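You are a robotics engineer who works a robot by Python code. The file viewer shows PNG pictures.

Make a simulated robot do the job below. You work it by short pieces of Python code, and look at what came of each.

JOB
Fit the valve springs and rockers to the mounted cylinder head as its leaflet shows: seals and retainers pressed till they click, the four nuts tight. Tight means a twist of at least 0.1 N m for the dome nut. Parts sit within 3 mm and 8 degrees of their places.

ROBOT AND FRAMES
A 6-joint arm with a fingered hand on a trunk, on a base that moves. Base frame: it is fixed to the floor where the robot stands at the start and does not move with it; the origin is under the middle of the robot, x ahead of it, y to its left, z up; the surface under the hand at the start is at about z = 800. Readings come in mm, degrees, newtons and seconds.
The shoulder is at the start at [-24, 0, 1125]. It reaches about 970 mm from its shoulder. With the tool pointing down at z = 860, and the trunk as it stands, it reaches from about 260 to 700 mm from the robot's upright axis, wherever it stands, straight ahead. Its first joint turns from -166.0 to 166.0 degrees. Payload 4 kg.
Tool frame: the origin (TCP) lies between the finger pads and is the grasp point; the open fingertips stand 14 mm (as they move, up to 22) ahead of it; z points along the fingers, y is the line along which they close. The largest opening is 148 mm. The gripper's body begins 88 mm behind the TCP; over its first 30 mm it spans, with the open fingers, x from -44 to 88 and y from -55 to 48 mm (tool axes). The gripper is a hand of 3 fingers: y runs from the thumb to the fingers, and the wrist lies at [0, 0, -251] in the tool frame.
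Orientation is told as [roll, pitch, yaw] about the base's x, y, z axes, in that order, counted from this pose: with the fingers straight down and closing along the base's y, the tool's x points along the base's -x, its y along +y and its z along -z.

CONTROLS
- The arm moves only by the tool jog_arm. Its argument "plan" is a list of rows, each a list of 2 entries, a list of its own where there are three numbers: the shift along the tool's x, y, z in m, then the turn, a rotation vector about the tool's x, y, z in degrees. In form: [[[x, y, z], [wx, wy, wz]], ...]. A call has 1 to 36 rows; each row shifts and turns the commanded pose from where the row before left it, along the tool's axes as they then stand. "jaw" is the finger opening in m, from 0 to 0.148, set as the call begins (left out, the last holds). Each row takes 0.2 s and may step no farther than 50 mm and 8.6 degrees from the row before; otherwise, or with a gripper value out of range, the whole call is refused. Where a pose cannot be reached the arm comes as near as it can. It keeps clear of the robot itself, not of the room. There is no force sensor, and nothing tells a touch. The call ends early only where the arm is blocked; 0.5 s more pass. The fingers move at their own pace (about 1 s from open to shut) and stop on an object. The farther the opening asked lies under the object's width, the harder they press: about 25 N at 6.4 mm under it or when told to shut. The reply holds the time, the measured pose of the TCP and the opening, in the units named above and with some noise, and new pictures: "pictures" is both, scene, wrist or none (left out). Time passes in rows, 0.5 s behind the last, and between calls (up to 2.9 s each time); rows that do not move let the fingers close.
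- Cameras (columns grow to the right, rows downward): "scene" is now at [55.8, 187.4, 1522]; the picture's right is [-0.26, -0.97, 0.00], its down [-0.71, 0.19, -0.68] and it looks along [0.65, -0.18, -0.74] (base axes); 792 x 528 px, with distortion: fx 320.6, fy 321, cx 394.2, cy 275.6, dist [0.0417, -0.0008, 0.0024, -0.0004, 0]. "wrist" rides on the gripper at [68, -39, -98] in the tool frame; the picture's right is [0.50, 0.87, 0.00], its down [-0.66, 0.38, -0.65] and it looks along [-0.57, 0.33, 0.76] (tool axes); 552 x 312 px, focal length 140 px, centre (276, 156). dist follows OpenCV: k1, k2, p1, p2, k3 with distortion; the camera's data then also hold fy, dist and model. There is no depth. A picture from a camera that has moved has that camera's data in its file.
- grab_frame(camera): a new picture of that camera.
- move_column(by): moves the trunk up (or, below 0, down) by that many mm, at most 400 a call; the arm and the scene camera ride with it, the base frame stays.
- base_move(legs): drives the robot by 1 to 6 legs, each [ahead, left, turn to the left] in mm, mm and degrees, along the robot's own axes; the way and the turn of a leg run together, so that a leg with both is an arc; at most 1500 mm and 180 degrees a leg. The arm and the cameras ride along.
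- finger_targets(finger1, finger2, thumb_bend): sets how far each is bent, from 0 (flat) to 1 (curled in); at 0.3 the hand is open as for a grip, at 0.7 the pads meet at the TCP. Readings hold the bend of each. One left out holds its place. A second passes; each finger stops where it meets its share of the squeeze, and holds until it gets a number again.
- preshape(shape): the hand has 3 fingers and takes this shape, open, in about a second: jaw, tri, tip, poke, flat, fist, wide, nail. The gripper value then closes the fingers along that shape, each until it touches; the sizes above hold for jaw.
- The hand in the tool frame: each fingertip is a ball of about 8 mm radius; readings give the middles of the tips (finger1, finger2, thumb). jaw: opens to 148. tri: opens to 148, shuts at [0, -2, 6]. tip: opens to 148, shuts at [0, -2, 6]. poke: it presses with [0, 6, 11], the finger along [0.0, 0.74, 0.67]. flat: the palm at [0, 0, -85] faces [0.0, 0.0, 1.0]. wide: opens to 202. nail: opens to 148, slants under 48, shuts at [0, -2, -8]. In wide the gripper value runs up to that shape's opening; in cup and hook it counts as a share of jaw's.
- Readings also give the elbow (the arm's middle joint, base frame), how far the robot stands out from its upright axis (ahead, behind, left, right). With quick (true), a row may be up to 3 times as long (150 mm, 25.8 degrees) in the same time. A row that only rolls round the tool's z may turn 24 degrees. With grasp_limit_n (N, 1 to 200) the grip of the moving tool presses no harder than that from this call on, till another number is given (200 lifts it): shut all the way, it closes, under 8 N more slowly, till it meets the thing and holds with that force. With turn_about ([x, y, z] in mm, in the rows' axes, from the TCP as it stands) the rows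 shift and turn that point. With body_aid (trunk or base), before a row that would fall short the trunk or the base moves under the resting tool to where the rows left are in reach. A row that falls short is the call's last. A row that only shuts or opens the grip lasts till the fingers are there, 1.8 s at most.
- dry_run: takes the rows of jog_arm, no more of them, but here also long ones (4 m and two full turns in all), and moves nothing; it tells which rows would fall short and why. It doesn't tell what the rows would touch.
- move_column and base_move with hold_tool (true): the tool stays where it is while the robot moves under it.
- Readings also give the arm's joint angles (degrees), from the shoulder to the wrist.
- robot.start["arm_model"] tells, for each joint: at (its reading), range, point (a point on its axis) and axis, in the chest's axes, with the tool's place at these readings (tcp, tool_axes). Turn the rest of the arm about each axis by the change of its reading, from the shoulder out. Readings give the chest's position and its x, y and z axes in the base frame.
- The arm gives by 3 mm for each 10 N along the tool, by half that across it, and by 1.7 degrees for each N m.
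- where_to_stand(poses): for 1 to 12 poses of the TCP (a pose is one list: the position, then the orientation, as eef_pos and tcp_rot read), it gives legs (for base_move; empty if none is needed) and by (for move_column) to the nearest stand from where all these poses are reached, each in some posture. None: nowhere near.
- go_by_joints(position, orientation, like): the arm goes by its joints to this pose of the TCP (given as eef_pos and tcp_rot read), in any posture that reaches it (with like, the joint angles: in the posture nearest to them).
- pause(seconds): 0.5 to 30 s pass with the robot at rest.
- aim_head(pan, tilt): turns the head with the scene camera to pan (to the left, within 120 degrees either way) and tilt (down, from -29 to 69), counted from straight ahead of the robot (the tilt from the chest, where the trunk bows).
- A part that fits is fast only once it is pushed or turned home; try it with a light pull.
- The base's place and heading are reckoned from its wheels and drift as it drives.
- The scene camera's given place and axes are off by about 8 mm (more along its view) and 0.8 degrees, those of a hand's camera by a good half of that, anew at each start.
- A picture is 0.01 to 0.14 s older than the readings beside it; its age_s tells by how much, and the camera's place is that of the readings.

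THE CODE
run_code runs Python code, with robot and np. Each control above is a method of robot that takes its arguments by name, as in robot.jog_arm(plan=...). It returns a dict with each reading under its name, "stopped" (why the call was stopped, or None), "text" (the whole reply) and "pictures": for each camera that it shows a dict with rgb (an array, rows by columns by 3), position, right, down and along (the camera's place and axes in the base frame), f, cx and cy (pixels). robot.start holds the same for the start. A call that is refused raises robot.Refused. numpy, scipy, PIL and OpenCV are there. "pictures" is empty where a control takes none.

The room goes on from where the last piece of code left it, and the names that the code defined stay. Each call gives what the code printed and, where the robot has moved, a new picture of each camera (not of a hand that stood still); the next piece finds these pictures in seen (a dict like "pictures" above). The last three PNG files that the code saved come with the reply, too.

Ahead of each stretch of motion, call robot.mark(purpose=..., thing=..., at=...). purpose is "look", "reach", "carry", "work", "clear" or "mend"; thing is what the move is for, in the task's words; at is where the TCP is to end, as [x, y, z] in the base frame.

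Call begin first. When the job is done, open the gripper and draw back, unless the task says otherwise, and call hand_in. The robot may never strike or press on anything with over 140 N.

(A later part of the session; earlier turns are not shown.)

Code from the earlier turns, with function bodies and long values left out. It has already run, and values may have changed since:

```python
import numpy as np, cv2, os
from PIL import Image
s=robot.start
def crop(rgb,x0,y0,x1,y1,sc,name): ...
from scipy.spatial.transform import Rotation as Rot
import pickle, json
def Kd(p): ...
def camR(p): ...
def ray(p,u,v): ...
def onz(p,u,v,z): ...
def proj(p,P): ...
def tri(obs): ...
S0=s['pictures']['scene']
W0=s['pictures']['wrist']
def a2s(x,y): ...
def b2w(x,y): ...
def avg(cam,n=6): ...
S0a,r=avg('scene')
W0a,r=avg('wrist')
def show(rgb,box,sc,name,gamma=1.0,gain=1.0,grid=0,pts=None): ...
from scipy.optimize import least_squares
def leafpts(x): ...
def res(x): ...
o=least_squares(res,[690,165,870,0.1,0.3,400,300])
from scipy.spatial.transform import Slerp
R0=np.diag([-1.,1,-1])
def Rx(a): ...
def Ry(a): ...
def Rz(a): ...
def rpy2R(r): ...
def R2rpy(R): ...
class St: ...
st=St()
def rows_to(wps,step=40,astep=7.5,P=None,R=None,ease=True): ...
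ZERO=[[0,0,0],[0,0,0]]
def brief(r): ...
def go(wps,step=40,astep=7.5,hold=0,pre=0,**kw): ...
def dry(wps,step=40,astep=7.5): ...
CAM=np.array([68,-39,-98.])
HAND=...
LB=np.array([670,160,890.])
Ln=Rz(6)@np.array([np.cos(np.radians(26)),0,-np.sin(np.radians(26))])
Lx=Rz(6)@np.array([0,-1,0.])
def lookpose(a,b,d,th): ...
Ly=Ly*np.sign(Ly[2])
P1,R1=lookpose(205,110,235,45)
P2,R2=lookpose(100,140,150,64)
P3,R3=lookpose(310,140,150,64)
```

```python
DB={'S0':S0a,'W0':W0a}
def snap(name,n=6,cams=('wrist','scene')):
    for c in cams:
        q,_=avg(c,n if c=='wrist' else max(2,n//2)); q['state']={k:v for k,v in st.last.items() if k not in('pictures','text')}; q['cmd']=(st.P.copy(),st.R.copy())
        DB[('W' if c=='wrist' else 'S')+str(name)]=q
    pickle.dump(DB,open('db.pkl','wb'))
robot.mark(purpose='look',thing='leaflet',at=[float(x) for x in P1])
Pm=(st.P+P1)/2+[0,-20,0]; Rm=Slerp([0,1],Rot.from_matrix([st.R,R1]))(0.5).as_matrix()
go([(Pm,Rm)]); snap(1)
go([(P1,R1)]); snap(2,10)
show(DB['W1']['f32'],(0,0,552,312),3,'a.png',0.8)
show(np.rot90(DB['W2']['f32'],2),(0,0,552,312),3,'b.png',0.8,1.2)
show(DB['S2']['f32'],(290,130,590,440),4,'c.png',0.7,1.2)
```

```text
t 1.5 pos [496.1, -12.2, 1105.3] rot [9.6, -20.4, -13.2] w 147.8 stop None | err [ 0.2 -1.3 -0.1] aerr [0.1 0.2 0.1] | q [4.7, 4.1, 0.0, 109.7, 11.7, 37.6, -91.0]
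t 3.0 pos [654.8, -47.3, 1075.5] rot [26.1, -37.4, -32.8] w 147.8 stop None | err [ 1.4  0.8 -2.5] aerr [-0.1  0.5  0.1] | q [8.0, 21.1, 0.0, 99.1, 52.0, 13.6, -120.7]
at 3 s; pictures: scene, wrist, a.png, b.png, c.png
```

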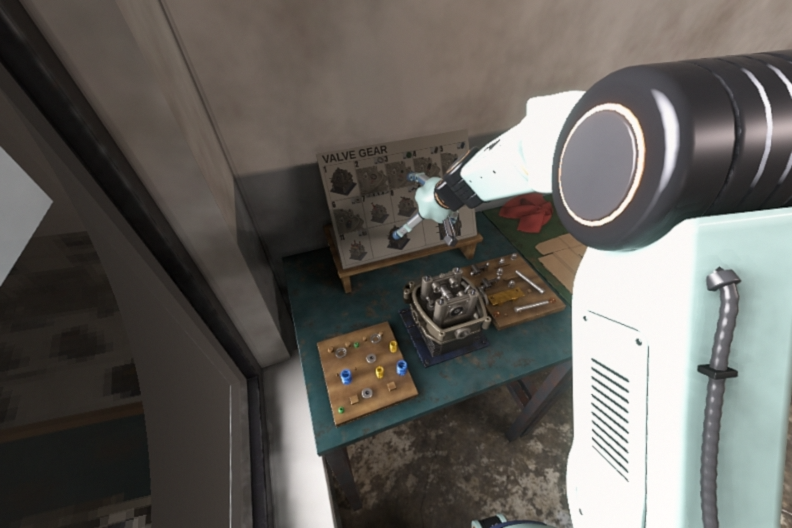

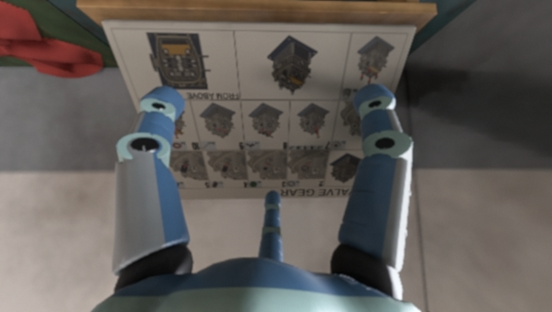

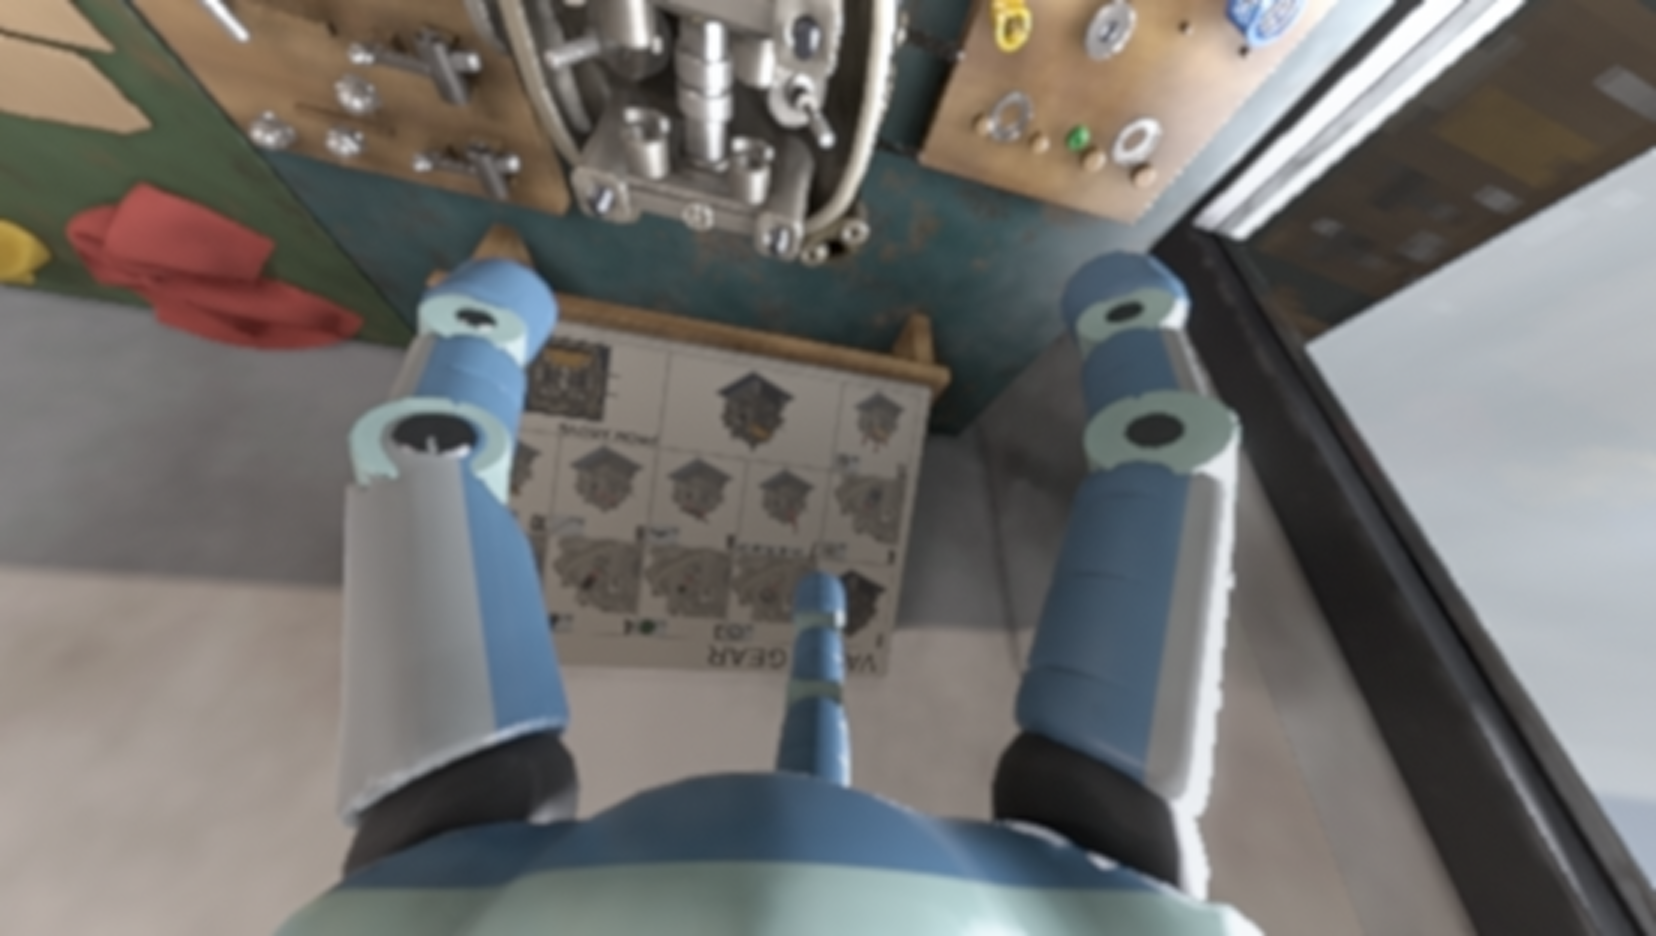

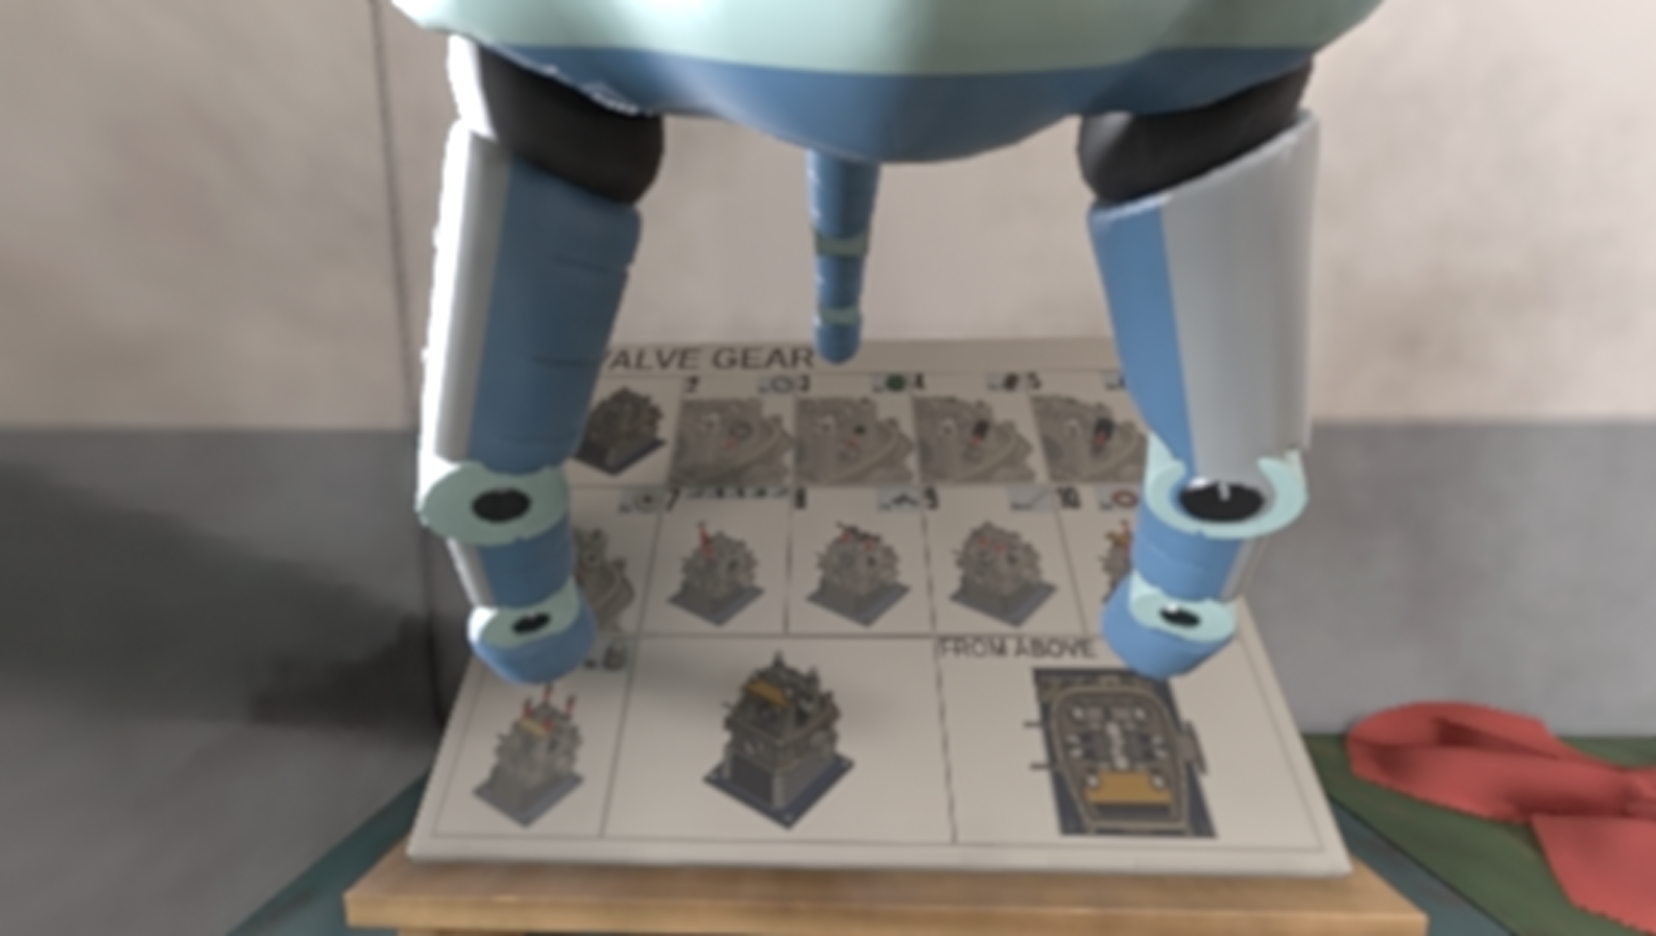

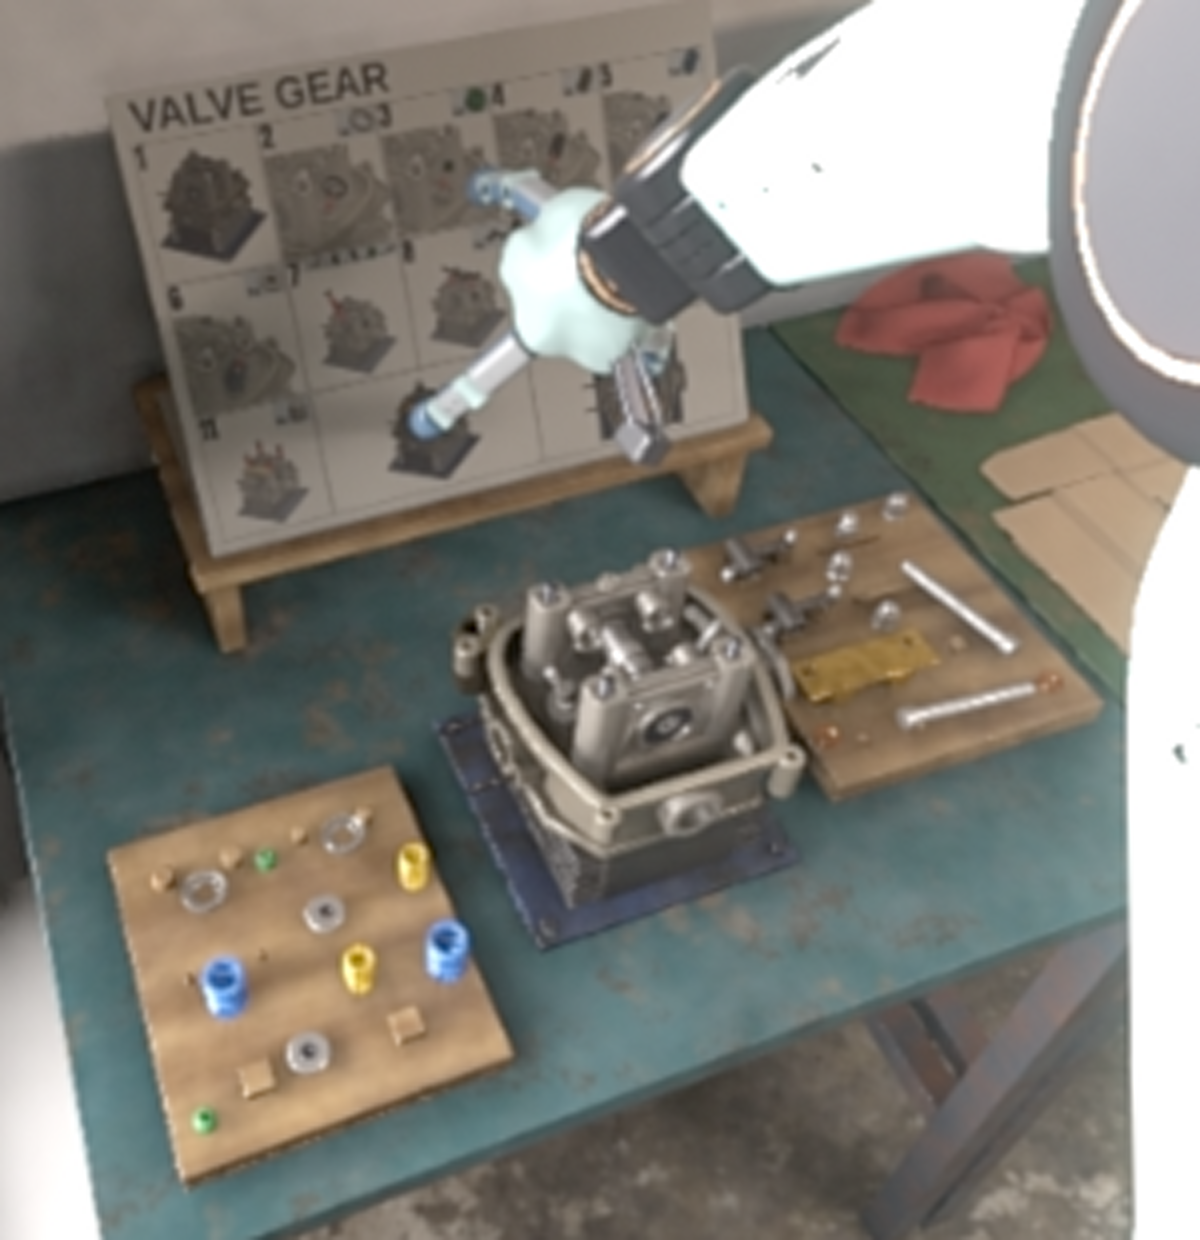

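```python
W1,W2,S2=DB['W1'],DB['W2'],DB['S2']
def b3(x,y): return ((x+.5)/3-.5,(y+.5)/3-.5)
def r3(x,y): return (551-((x+.5)/3-.5),311-((y+.5)/3-.5))
def res(x):
    BL,BR,TL,TR,_,_=leafpts(x)
    return np.r_[.5*(proj(S2,[BL,BR,TL,TR])-[a2s(213,555),a2s(749,420),a2s(108,96),a2s(710,2)]).ravel(),.5*(proj(W0,[BL,BR,TR])-[[250.3,183],[113,148],[26,268]]).ravel(),
      (proj(W1,[BL,TL])-[b3(935,392),b3(886,675)]).ravel(),(proj(W2,[BL,BR])-[r3(408,855),r3(1350,872)]).ravel()]
o=least_squares(res,[690,165,870,0.1,0.3,400,300]); print(o.x[:3],np.degrees(o.x[3:5]),o.x[5:],o.fun)
LB,_,_,_,Lx,Ly=leafpts(o.x); Ln=np.cross(Ly,Lx); Ln*=np.sign(Ln[0]); LW,LH=o.x[5:]
def warp(p,O,ex,ey,w,h,sc,img=None):
    a,b=np.meshgrid((np.arange(int(w*sc))+.5)/sc,(np.arange(int(h*sc))+.5)/sc)
    X=O+a[...,None]*ex+b[...,None]*ey
    Xc=(X-p['position'])@camR(p); x=Xc[...,0]/Xc[...,2]; y=Xc[...,1]/Xc[...,2]
    K,d=Kd(p); r2=x*x+y*y; k=1+d[0]*r2+d[1]*r2*r2
    xd=x*k+2*d[2]*x*y+d[3]*(r2+2*x*x); yd=y*k+d[2]*(r2+2*y*y)+2*d[3]*x*y
    u=K[0,0]*xd+K[0,2]; v=K[1,1]*yd+K[1,2]; u[Xc[...,2]<=0]=-99
    return cv2.remap(p['f32'] if img is None else img,u.astype(np.float32),v.astype(np.float32),cv2.INTER_CUBIC)
def sharp(im,sig=1.0,it=12):
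    im=np.maximum(im.astype(np.float32),1); e=im.copy()
    for i in range(it):
        c=cv2.GaussianBlur(e,(0,0),sig); e=e*cv2.GaussianBlur(im/np.maximum(c,1e-3),(0,0),sig)
    return e
def sv(a,name,gamma=0.85,gain=1.2): Image.fromarray((np.clip(a/255*gain,0,1)**gamma*255).astype(np.uint8)).save(name)
sv(warp(W2,LB+Ly*LH,Lx,-Ly,LW,LH,3.6,sharp(W2['f32'],0.9)),'a.png',1,1.5)
show(sharp(S2['f32'],0.7,8),(395,255,505,370),10,'b.png',0.7,1.1,grid=10)
show(sharp(W1['f32'],0.9),(60,0,320,100),6,'c.png',0.8,1.0,grid=10)
```

```text
[689.  153.6 896.6] [ 4.9 30. ] [422.5 296.2] [ 1.5 -2.2  2.2 -2.2  1.2 -2.4  2.7 -3.1 -0.5 -0.  -0.6 -1.8 -0.1 -2.1 -1.2 -1.2  0.2 -1.6  1.6  0.8  1.6 -1. ]
at 3 s; pictures: a.png, b.png, c.png
```

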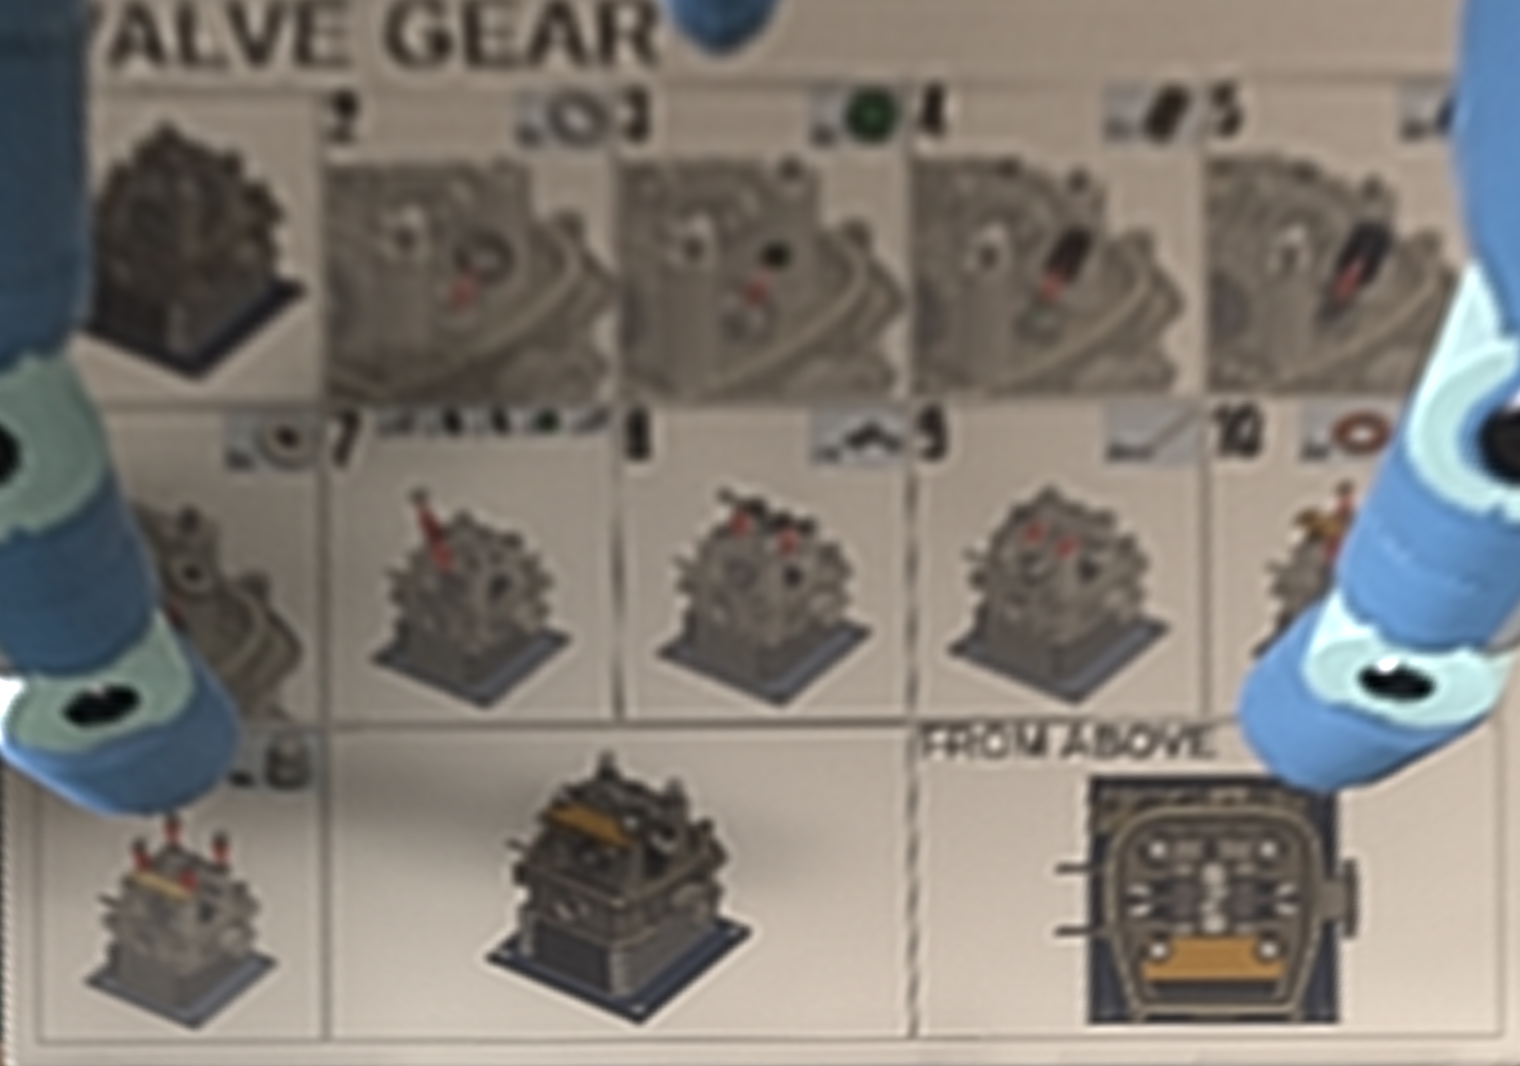

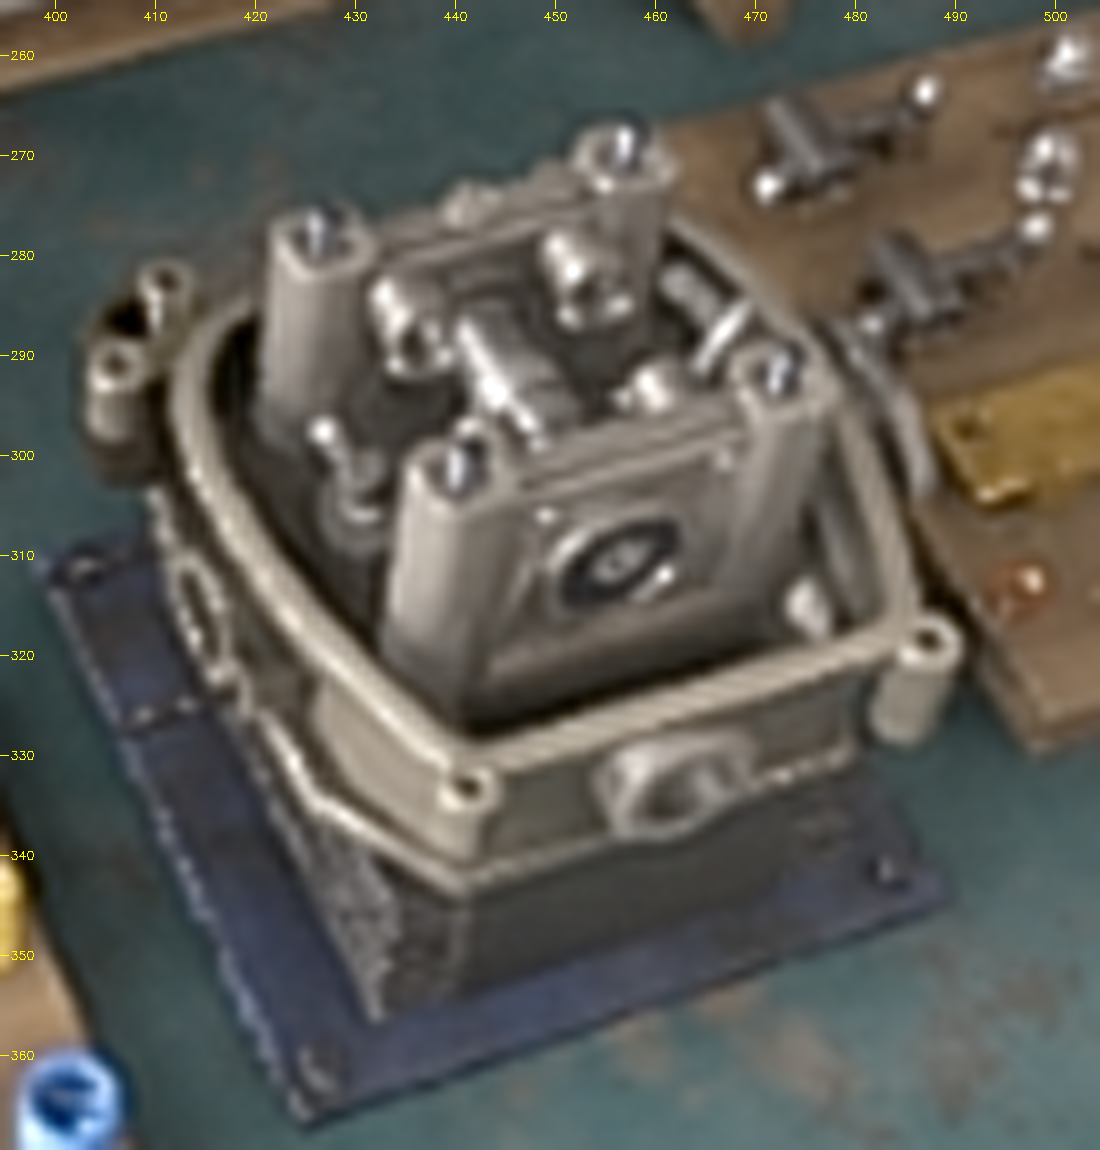

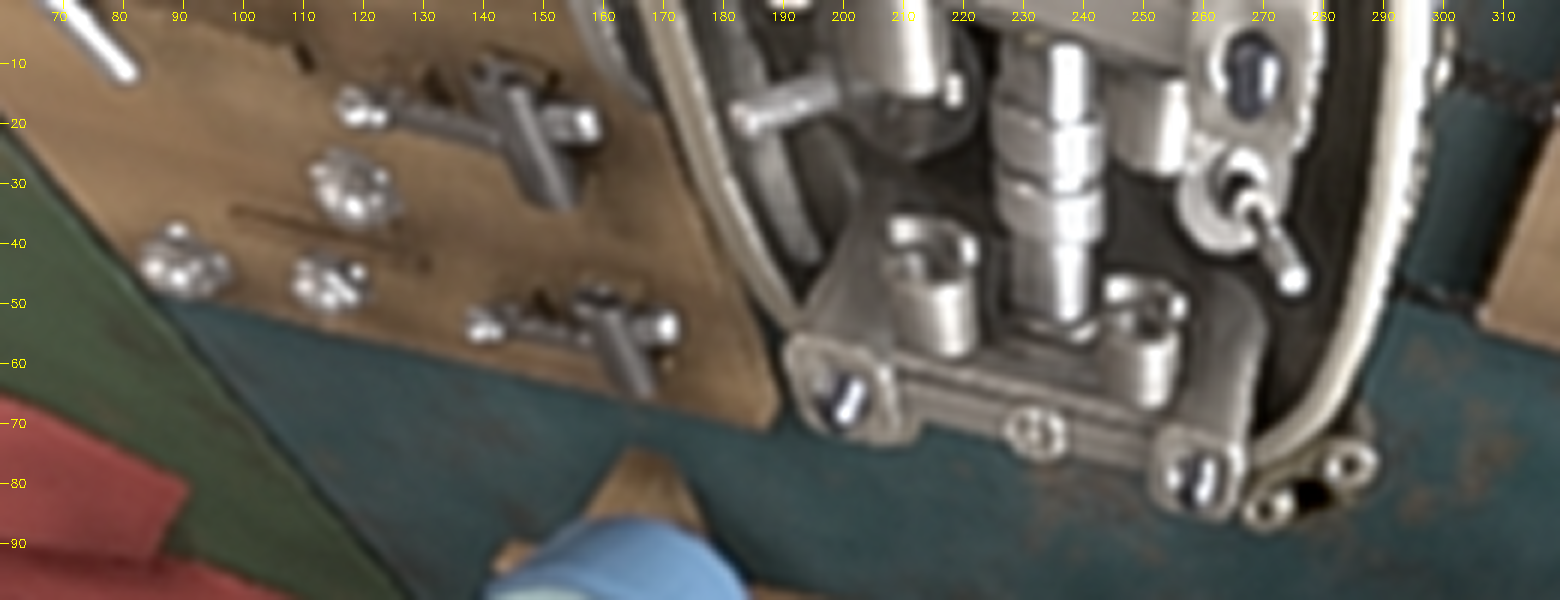

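```python
def lookpose(a,b,d,th,yaw=5):
    R=Rz(yaw)@Ry(-th)@Rz(-30)@R0; C=LB+a*Lx+b*Ly-d*Ln; P=C-R@CAM
    H=P+HAND@R.T; print('tcp',P,'cam',C,'clear',(-(H-LB)@Ln).min().round(),'zmin',H[:,2].min().round())
    return P,R
print('now d',-(W2['position']-LB)@Ln,'b',(W2['position']-LB)@Ly)
P2,R2=lookpose(305,100,152,52)
rows,_=rows_to([(P2,R2)],30,5); d=robot.dry_run(plan=rows); print(d['text'])
if 'every row' in d['text']:
    robot.mark(purpose='look',thing='leaflet',at=[float(x) for x in P2])
    go([(P2,R2)],30,5); snap(3,14)
    W3=DB['W3']
    sv(warp(W3,LB+Ly*200+Lx*160,Lx,-Ly,265,200,6,sharp(W3['f32'],0.9)),'a.png',1,1.5)
```

```text
now d 247.61068671734805 b 80.30746040357539
tcp [ 758.5 -146.5 1060.5] cam [ 633.4 -157.2 1059.1] clear 19.0 zmin 1020.0
every row is in reach
fingertips at the last pose, as now bent (base frame): [[733.0, -77.0, 1024.0], [814.0, -141.0, 1121.0], [745.0, -218.0, 1024.0]]
t 4.4 pos [759.7, -146.0, 1060.7] rot [32.5, -43.0, -38.1] w 147.8 stop None | err [1.2 0.5 0.2] aerr [-0.   0.1 -0. ] | q [15.9, 38.4, 0.0, 75.2, 64.5, 19.5, -134.7]
at 4 s; pictures: scene, wrist, a.png
```

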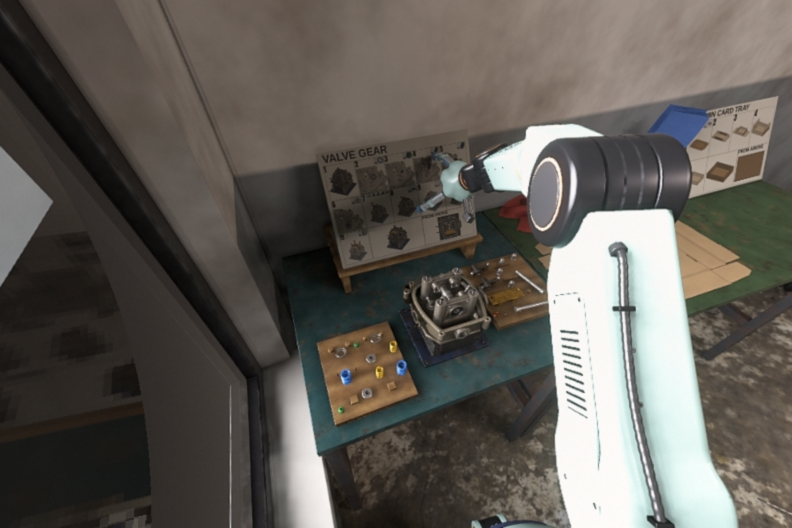

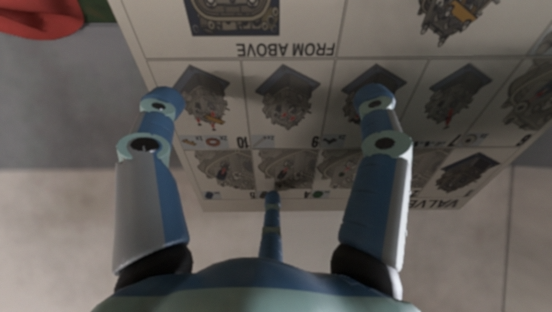

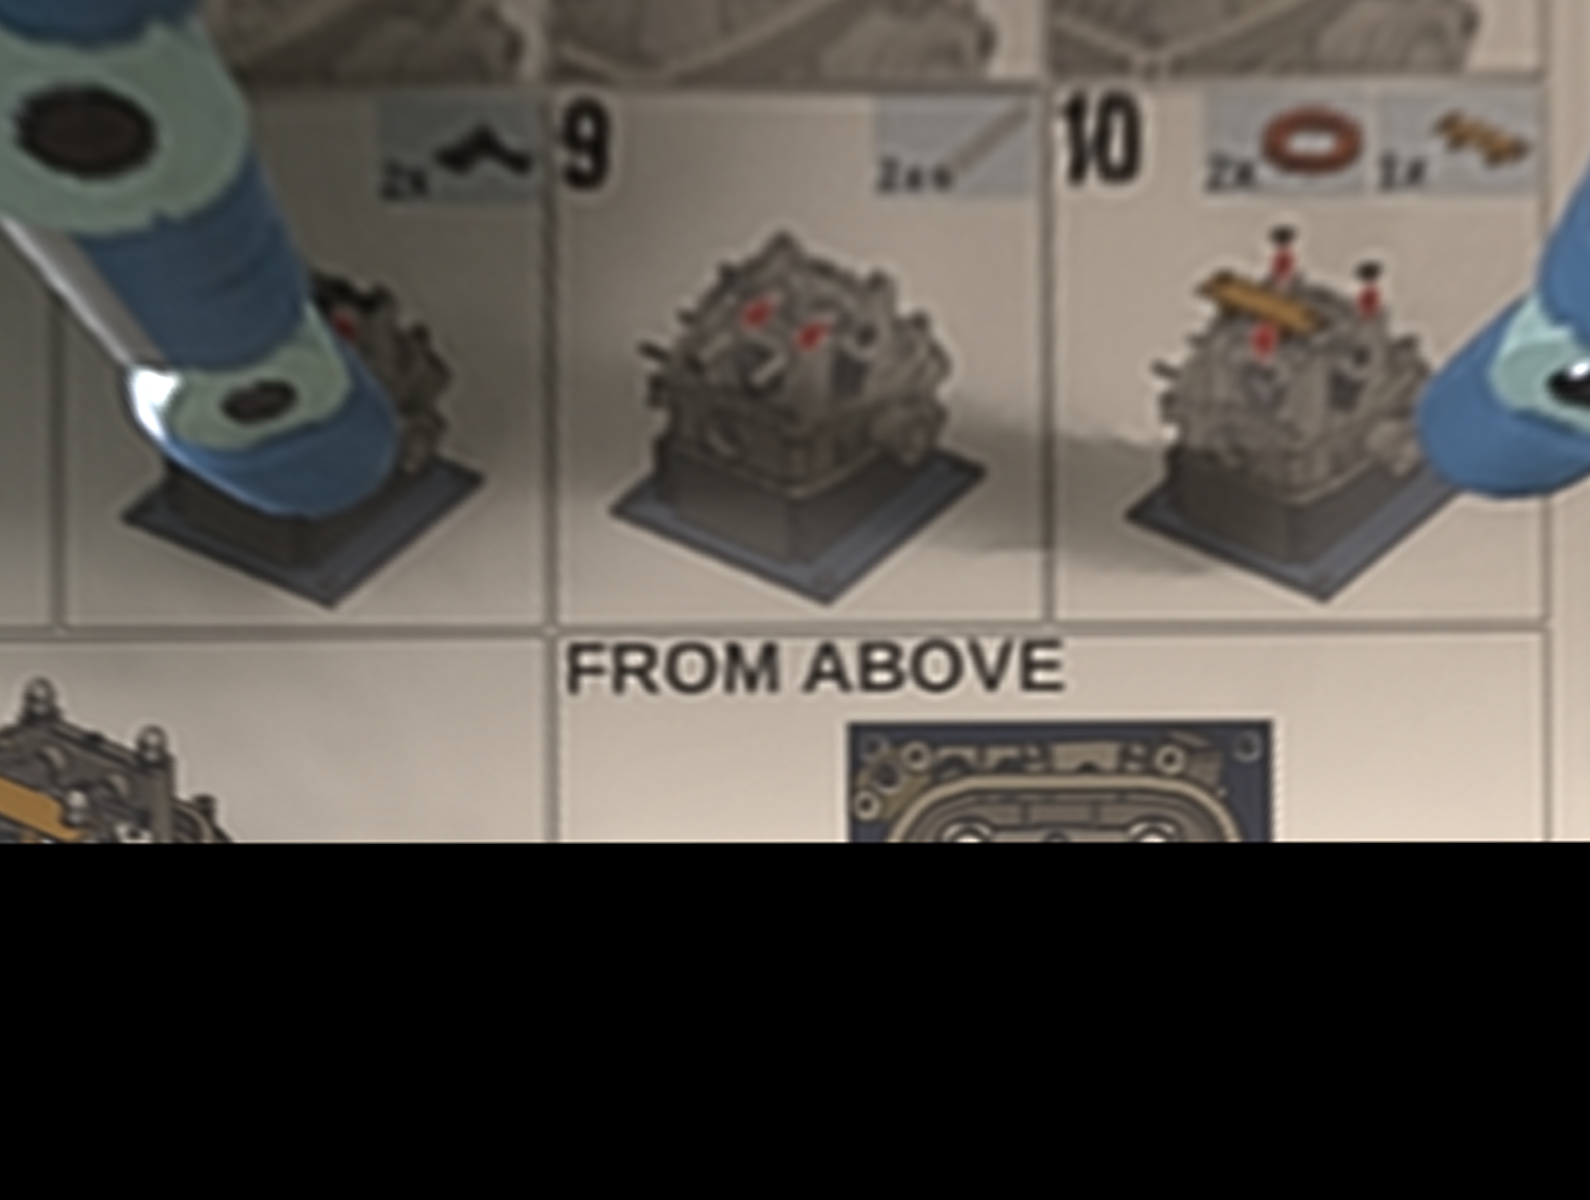

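```python
P3,R3=lookpose(290,72,172,44)
rows,_=rows_to([(P3,R3)],30,5); d=robot.dry_run(plan=rows); print(d['text'])
if 'every row' in d['text']:
    robot.mark(purpose='look',thing='leaflet',at=[float(x) for x in P3])
    go([(P3,R3)],30,5); snap(4,14)
    W4=DB['W4']
    sv(warp(W4,LB+Ly*105+Lx*270,Lx,-Ly,130,105,10,sharp(W4['f32'],0.9)),'a.png',0.8,1.5)
    sv(warp(W4,LB+Ly*195+Lx*80,Lx,-Ly,190,195,6,sharp(W4['f32'],0.9)),'b.png',0.8,1.5)
```

```text
tcp [ 725.  -134.3 1028.8] cam [ 601.  -144.9 1044.8] clear 20.0 zmin 990.0
every row is in reach
fingertips at the last pose, as now bent (base frame): [[694.0, -65.0, 996.0], [789.0, -128.0, 1081.0], [707.0, -207.0, 996.0]]
t 5.2 pos [727.6, -134.6, 1029.1] rot [25.8, -37.0, -33.8] w 147.8 stop None | err [ 2.6 -0.3  0.3] aerr [ 0. -0. -0.] | q [14.8, 36.8, 0.0, 79.3, 47.9, 20.4, -119.1]
at 5 s; pictures: scene, wrist, a.png, b.png
```

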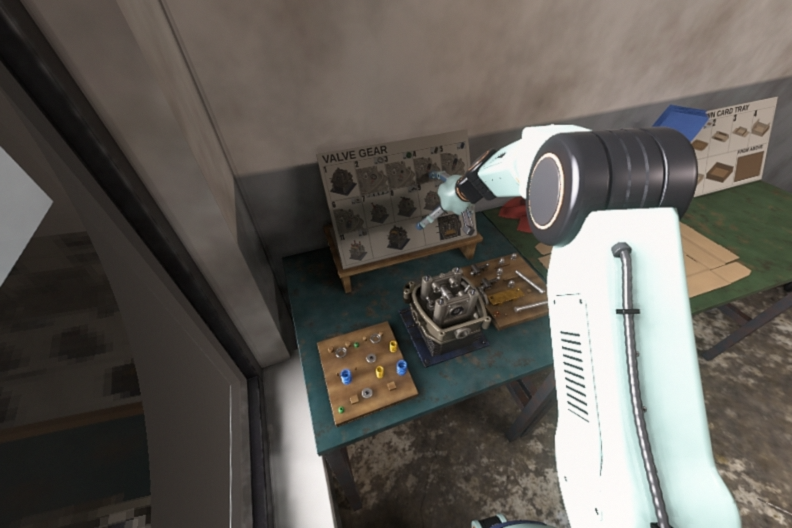

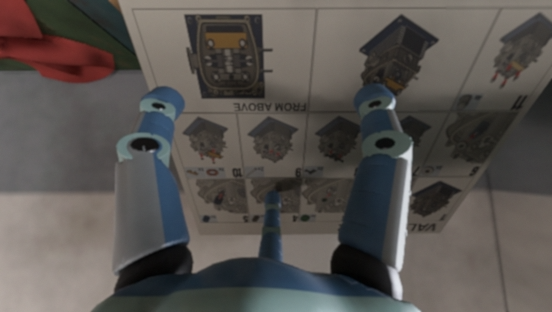

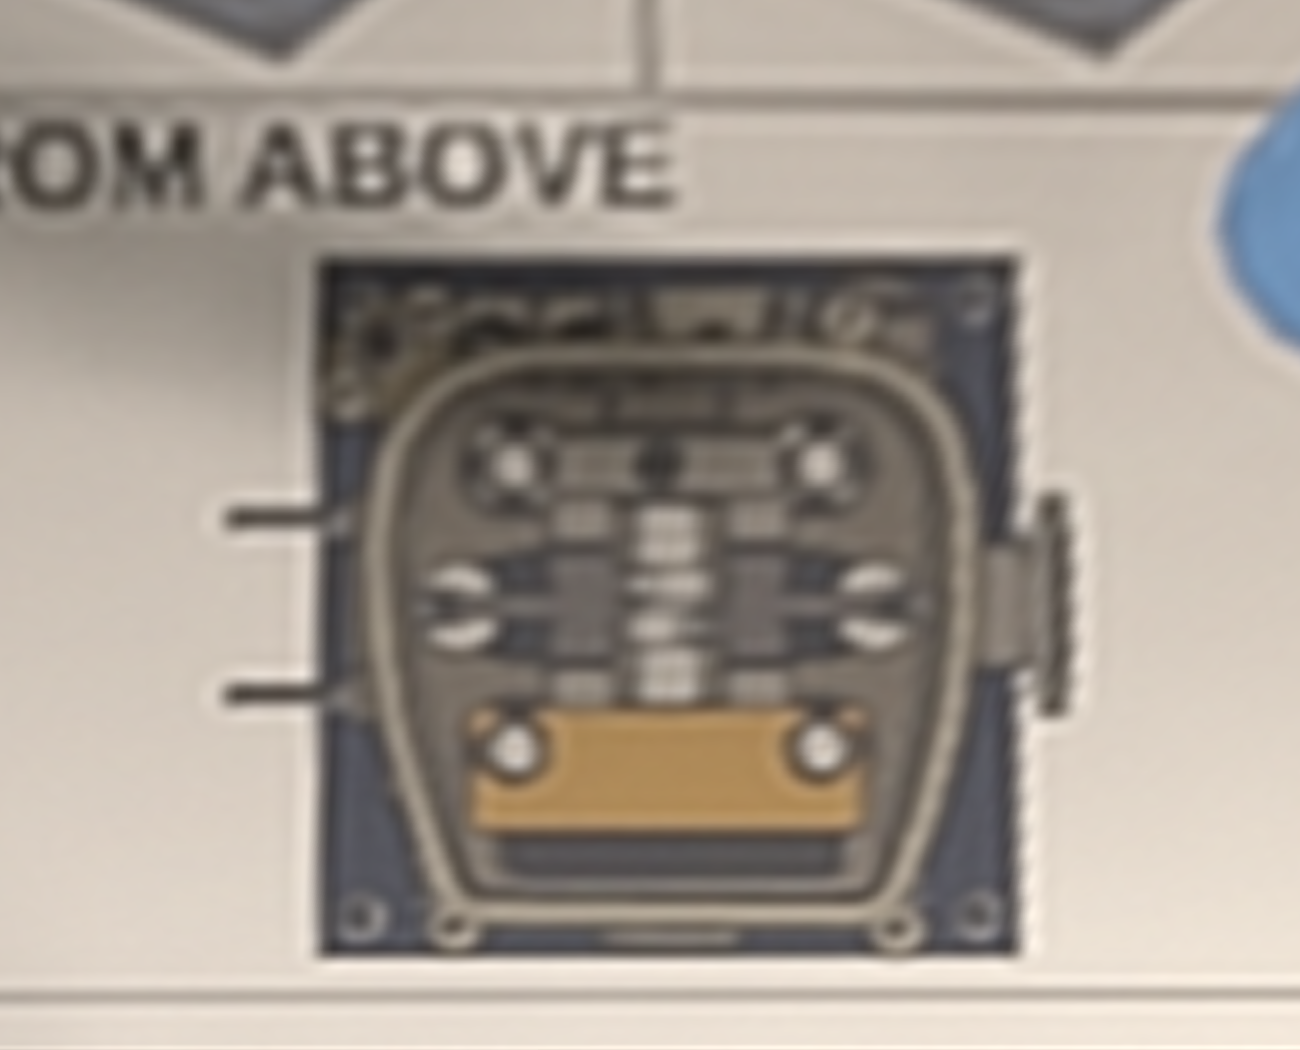

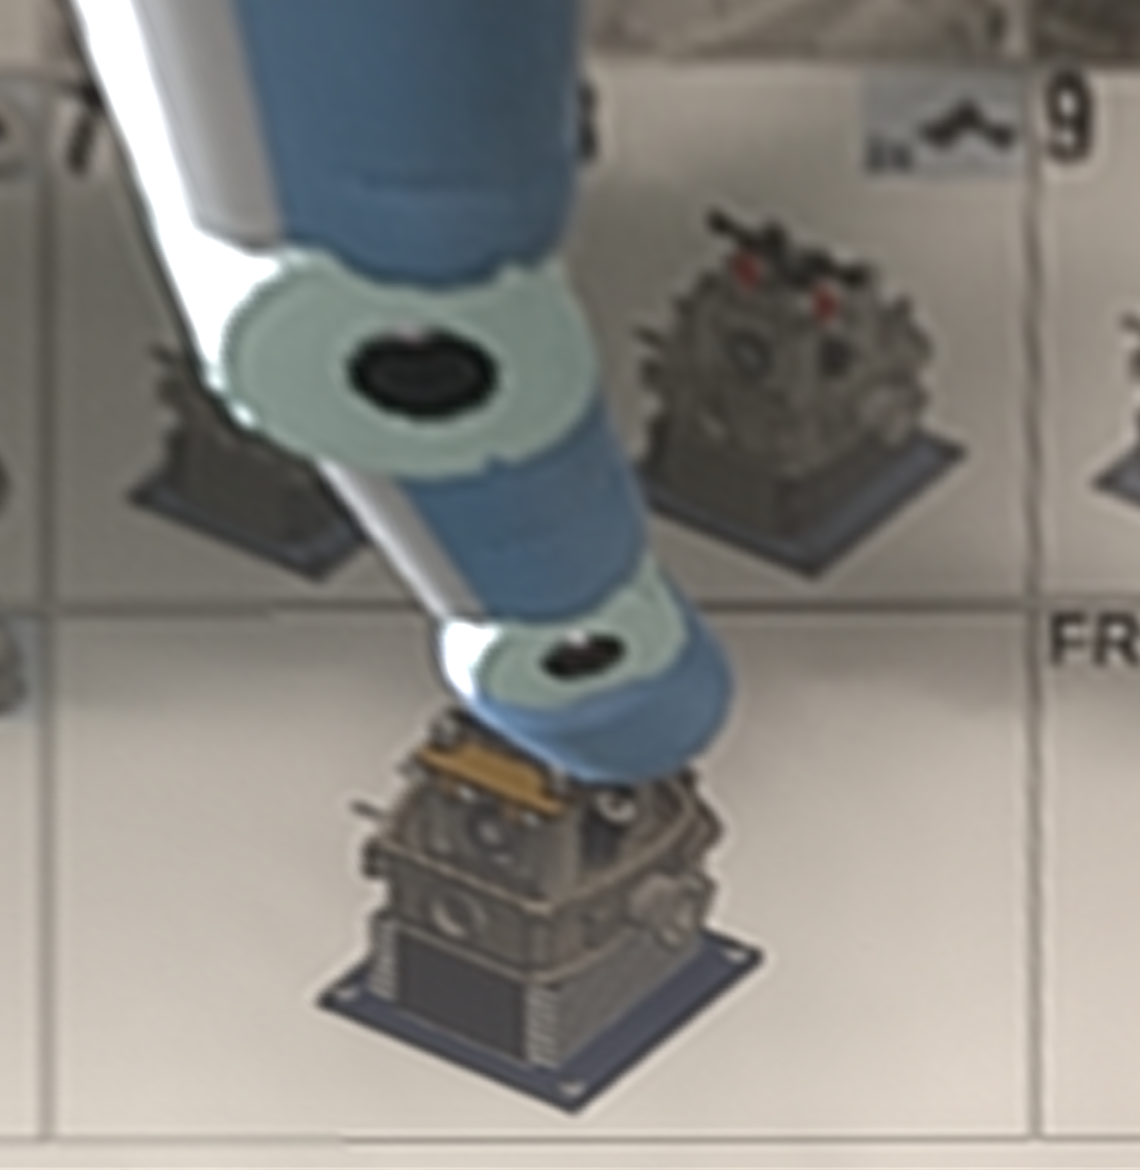

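```python
np.set_printoptions(precision=2, suppress=True, linewidth=170)
DB['W0']['state']={k:v for k,v in s.items() if k not in('pictures','text')}; DB['W0']['cmd']=(np.array(s['eef_pos']),R0)
for k in ['W0','W1','W2','W3','W4']:
    p=DB[k]; Pm=np.array(p['state']['eef_pos']); Rm=rpy2R(p['state']['tcp_rot']); Pc,Rc=p['cmd']
    print(k,'meas',Rm.T@(p['position']-Pm),np.degrees(Rot.from_matrix(Rm.T@camR(p)).as_rotvec()),'cmd',Rc.T@(p['position']-Pc),np.degrees(Rot.from_matrix(Rc.T@camR(p)).as_rotvec()), p['state']['chest position'],p['state']['robot x, y, heading'],p['state']['chest axes'][0])
for k in ['S0','S1','S2','S3','S4']:
    p=DB[k]; print(k,p['position'],p['along']*100)
for i in range(3):
    r=robot.grab_frame(camera='wrist'); print({k:v for k,v in r['pictures']['wrist'].items() if k!='rgb'})
print(st.last['text'])
```

```text
W0 meas [ 66.6 -37.7 -97.5] [-37.   -21.38  57.29] cmd [ 66.6 -37.7 -97.5] [-37.   -21.38  57.29] [-54.4, -0.5, 1129.7] [-0.5, 4.7, 0.1] [0.9912, 0.0, -0.1322]
W1 meas [ 68.59 -37.52 -97.36] [-37.02 -21.35  57.38] cmd [ 67.75 -38.99 -97.54] [-36.99 -21.11  57.44] [-54.1, -0.6, 1129.7] [-0.5, 4.7, 0.1] [0.9912, 0.0, -0.1324]
W2 meas [ 67.59 -38.8  -96.6 ] [-37.15 -21.25  57.41] cmd [ 67.64 -38.43 -94.46] [-36.74 -20.88  57.36] [-54.0, -0.5, 1129.7] [-0.5, 4.7, 0.1] [0.9912, 0.0, -0.1325]
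W3 meas [ 68.18 -37.93 -95.98] [-36.83 -21.37  57.38] cmd [ 67.49 -37.03 -95.19] [-36.74 -21.36  57.36] [-54.3, -0.5, 1129.7] [-0.5, 4.7, 0.1] [0.9912, 0.0, -0.1322]
W4 meas [ 69.06 -37.87 -96.69] [-36.9  -21.31  57.44] cmd [ 67.07 -37.26 -95.08] [-36.91 -21.35  57.46] [-54.3, -0.5, 1129.7] [-0.5, 4.7, 0.1] [0.9912, 0.0, -0.1323]
S0 [  55.8  187.4 1522. ] [ 65.43 -17.67 -73.53]
S1 [  56.1  187.3 1522. ] [ 65.41 -17.67 -73.55]
S2 [  56.2  187.4 1522. ] [ 65.4  -17.67 -73.55]
S3 [  55.8  187.4 1522. ] [ 65.43 -17.67 -73.53]
S4 [  55.9  187.4 1522. ] [ 65.42 -17.67 -73.53]
{'position': array([ 604.1, -143.6, 1043.9]), 'right': array([-0.09,  1.  ,  0.  ]), 'down': array([0.09, 0.01, 1.  ]), 'along': array([ 0.99,  0.09, -0.09]), 'f': 140.1, 'cx': 276.0, 'cy': 156.0, 'age_s': 0.099}
{'position': array([ 604.1, -143.6, 1043.9]), 'right': array([-0.09,  1.  ,  0.  ]), 'down': array([0.09, 0.01, 1.  ]), 'along': array([ 0.99,  0.09, -0.09]), 'f': 140.1, 'cx': 276.0, 'cy': 156.0, 'age_s': 0.099}
{'position': array([ 604.1, -143.6, 1043.9]), 'right': array([-0.09,  1.  ,  0.  ]), 'down': array([0.09, 0.01, 1.  ]), 'along': array([ 0.99,  0.09, -0.09]), 'f': 140.1, 'cx': 276.0, 'cy': 156.0, 'age_s': 0.099}
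time_s: 5.2
eef_pos: [727.6, -134.6, 1029.1]
tcp_rot: [25.8, -37.0, -33.8]
grip_width: 147.8
shape: jaw
bend: [0.3, 0.3, 0.3]
fingertips: [[71.6, 41.4, 6.2], [-71.1, 40.4, 6.7], [0.5, -82.1, 6.5]]
joint angles: [14.8, 36.8, 0.0, 79.3, 47.9, 20.4, -119.1]
elbow: [255.9, -66.6, 1366.7]
joints allow a turn about the tool's z of: [290.0, -50.0]
trunk travel left (down, up): [-275.0, 42.0]
robot x, y, heading: [-0.5, 4.7, 0.1]
stands out: [802.0, 278.0, 352.0, 260.0]
chest position: [-54.3, -0.5, 1129.7]
chest axes: [[0.9912, 0.0, -0.1323], [0.0, 1.0, 0.0], [0.1323, 0.0, 0.9912]]
head pan, tilt: [-15.1, 47.3]
at 5 s; pictures: none, as the robot has not moved
```

```python
def cS(x,y): return (395+(x+.5)/10-.5,255+(y+.5)/10-.5)
def cW(x,y): return (60+(x+.5)/6-.5,(y+.5)/6-.5)
for k,(a,b) in {'studFL':((322,228),(1197,480)),'studFR':((622,143),(843,398)),'studNL':((459,465),(1252,72)),'valveL':((322,432),(1293,280)),'valveR':((745,305),(745,120)),'bossL':((165,282),(1266,510)),'bossL2':((117,362),(1350,465)),'adj1':((927,92),(482,325)),'adj2':((1035,228),(355,105))}.items():
    print(k,*tri([(S2,*cS(*a)),(W1,*cW(*b))]))
```

```text
studFL [553.07 -29.77 935.31] [1.45 1.45]
studFR [ 626.2  -154.52  854.75] [1.8 1.8]
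studNL [465.13 -35.18 942.36] [3. 3.]
valveL [506.92 -16.07 913.04] [0.22 0.22]
valveR [ 527.96 -146.43  897.33] [6.37 6.37]
bossL [588.05  -1.21 887.55] [3.13 3.13]
bossL2 [559.9   20.35 892.42] [2.2 2.2]
adj1 [ 540.86 -182.85  965.09] [8.7 8.7]
adj2 [ 556.46 -245.94  880.92] [9.99 9.99]
at 5 s; pictures: none, as the robot has not moved
```

```python
def Rd(yaw): return Rz(yaw)@R0
PA=np.array([575,-150,1000.]); RA=Rd(-15)
PB=np.array([478,-85,992.]); RB=Rd(-30)
mid=(np.array([660,-142,1025.]),Rz(5)@Ry(-24)@Rz(-26)@R0)
rows,_=rows_to([mid,(PA,RA),(PB,RB)]); d=robot.dry_run(plan=rows); print(d['text'])
if 'every row' in d['text']:
    robot.mark(purpose='look',thing='cylinder head',at=[float(x) for x in PB])
    go([mid,(PA,RA)],hold=1); snap(5,10)
    go([(PB,RB)],hold=1); snap(6,10)
    show(sharp(DB['W5']['f32'],0.9),(60,0,500,220),4,'a.png',0.8,grid=20)
    show(sharp(DB['W6']['f32'],0.9),(100,0,540,220),4,'b.png',0.8,grid=20)
```

```text
every row is in reach
fingertips at the last pose, as now bent (base frame): [[438.0, -14.0, 985.0], [561.0, -85.0, 985.0], [438.0, -156.0, 985.0]]
t 7.1 pos [577.4, -147.9, 1001.0] rot [-0.1, -0.1, -14.9] w 147.8 stop None | err [2.4 2.1 1. ] aerr [-0.12 -0.07  0.1 ] | q [14.4, 37.4, 0.0, 70.5, 2.1, 64.7, -90.2]
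t 8.3 pos [482.4, -81.5, 990.9] rot [0.0, 0.1, -30.0] w 147.8 stop None | err [ 4.4  3.5 -1.1] aerr [ 0.05  0.09 -0.  ] | q [9.4, 22.5, 0.0, 99.0, 1.5, 51.1, -70.3]
at 8 s; pictures: scene, wrist, a.png, b.png
```

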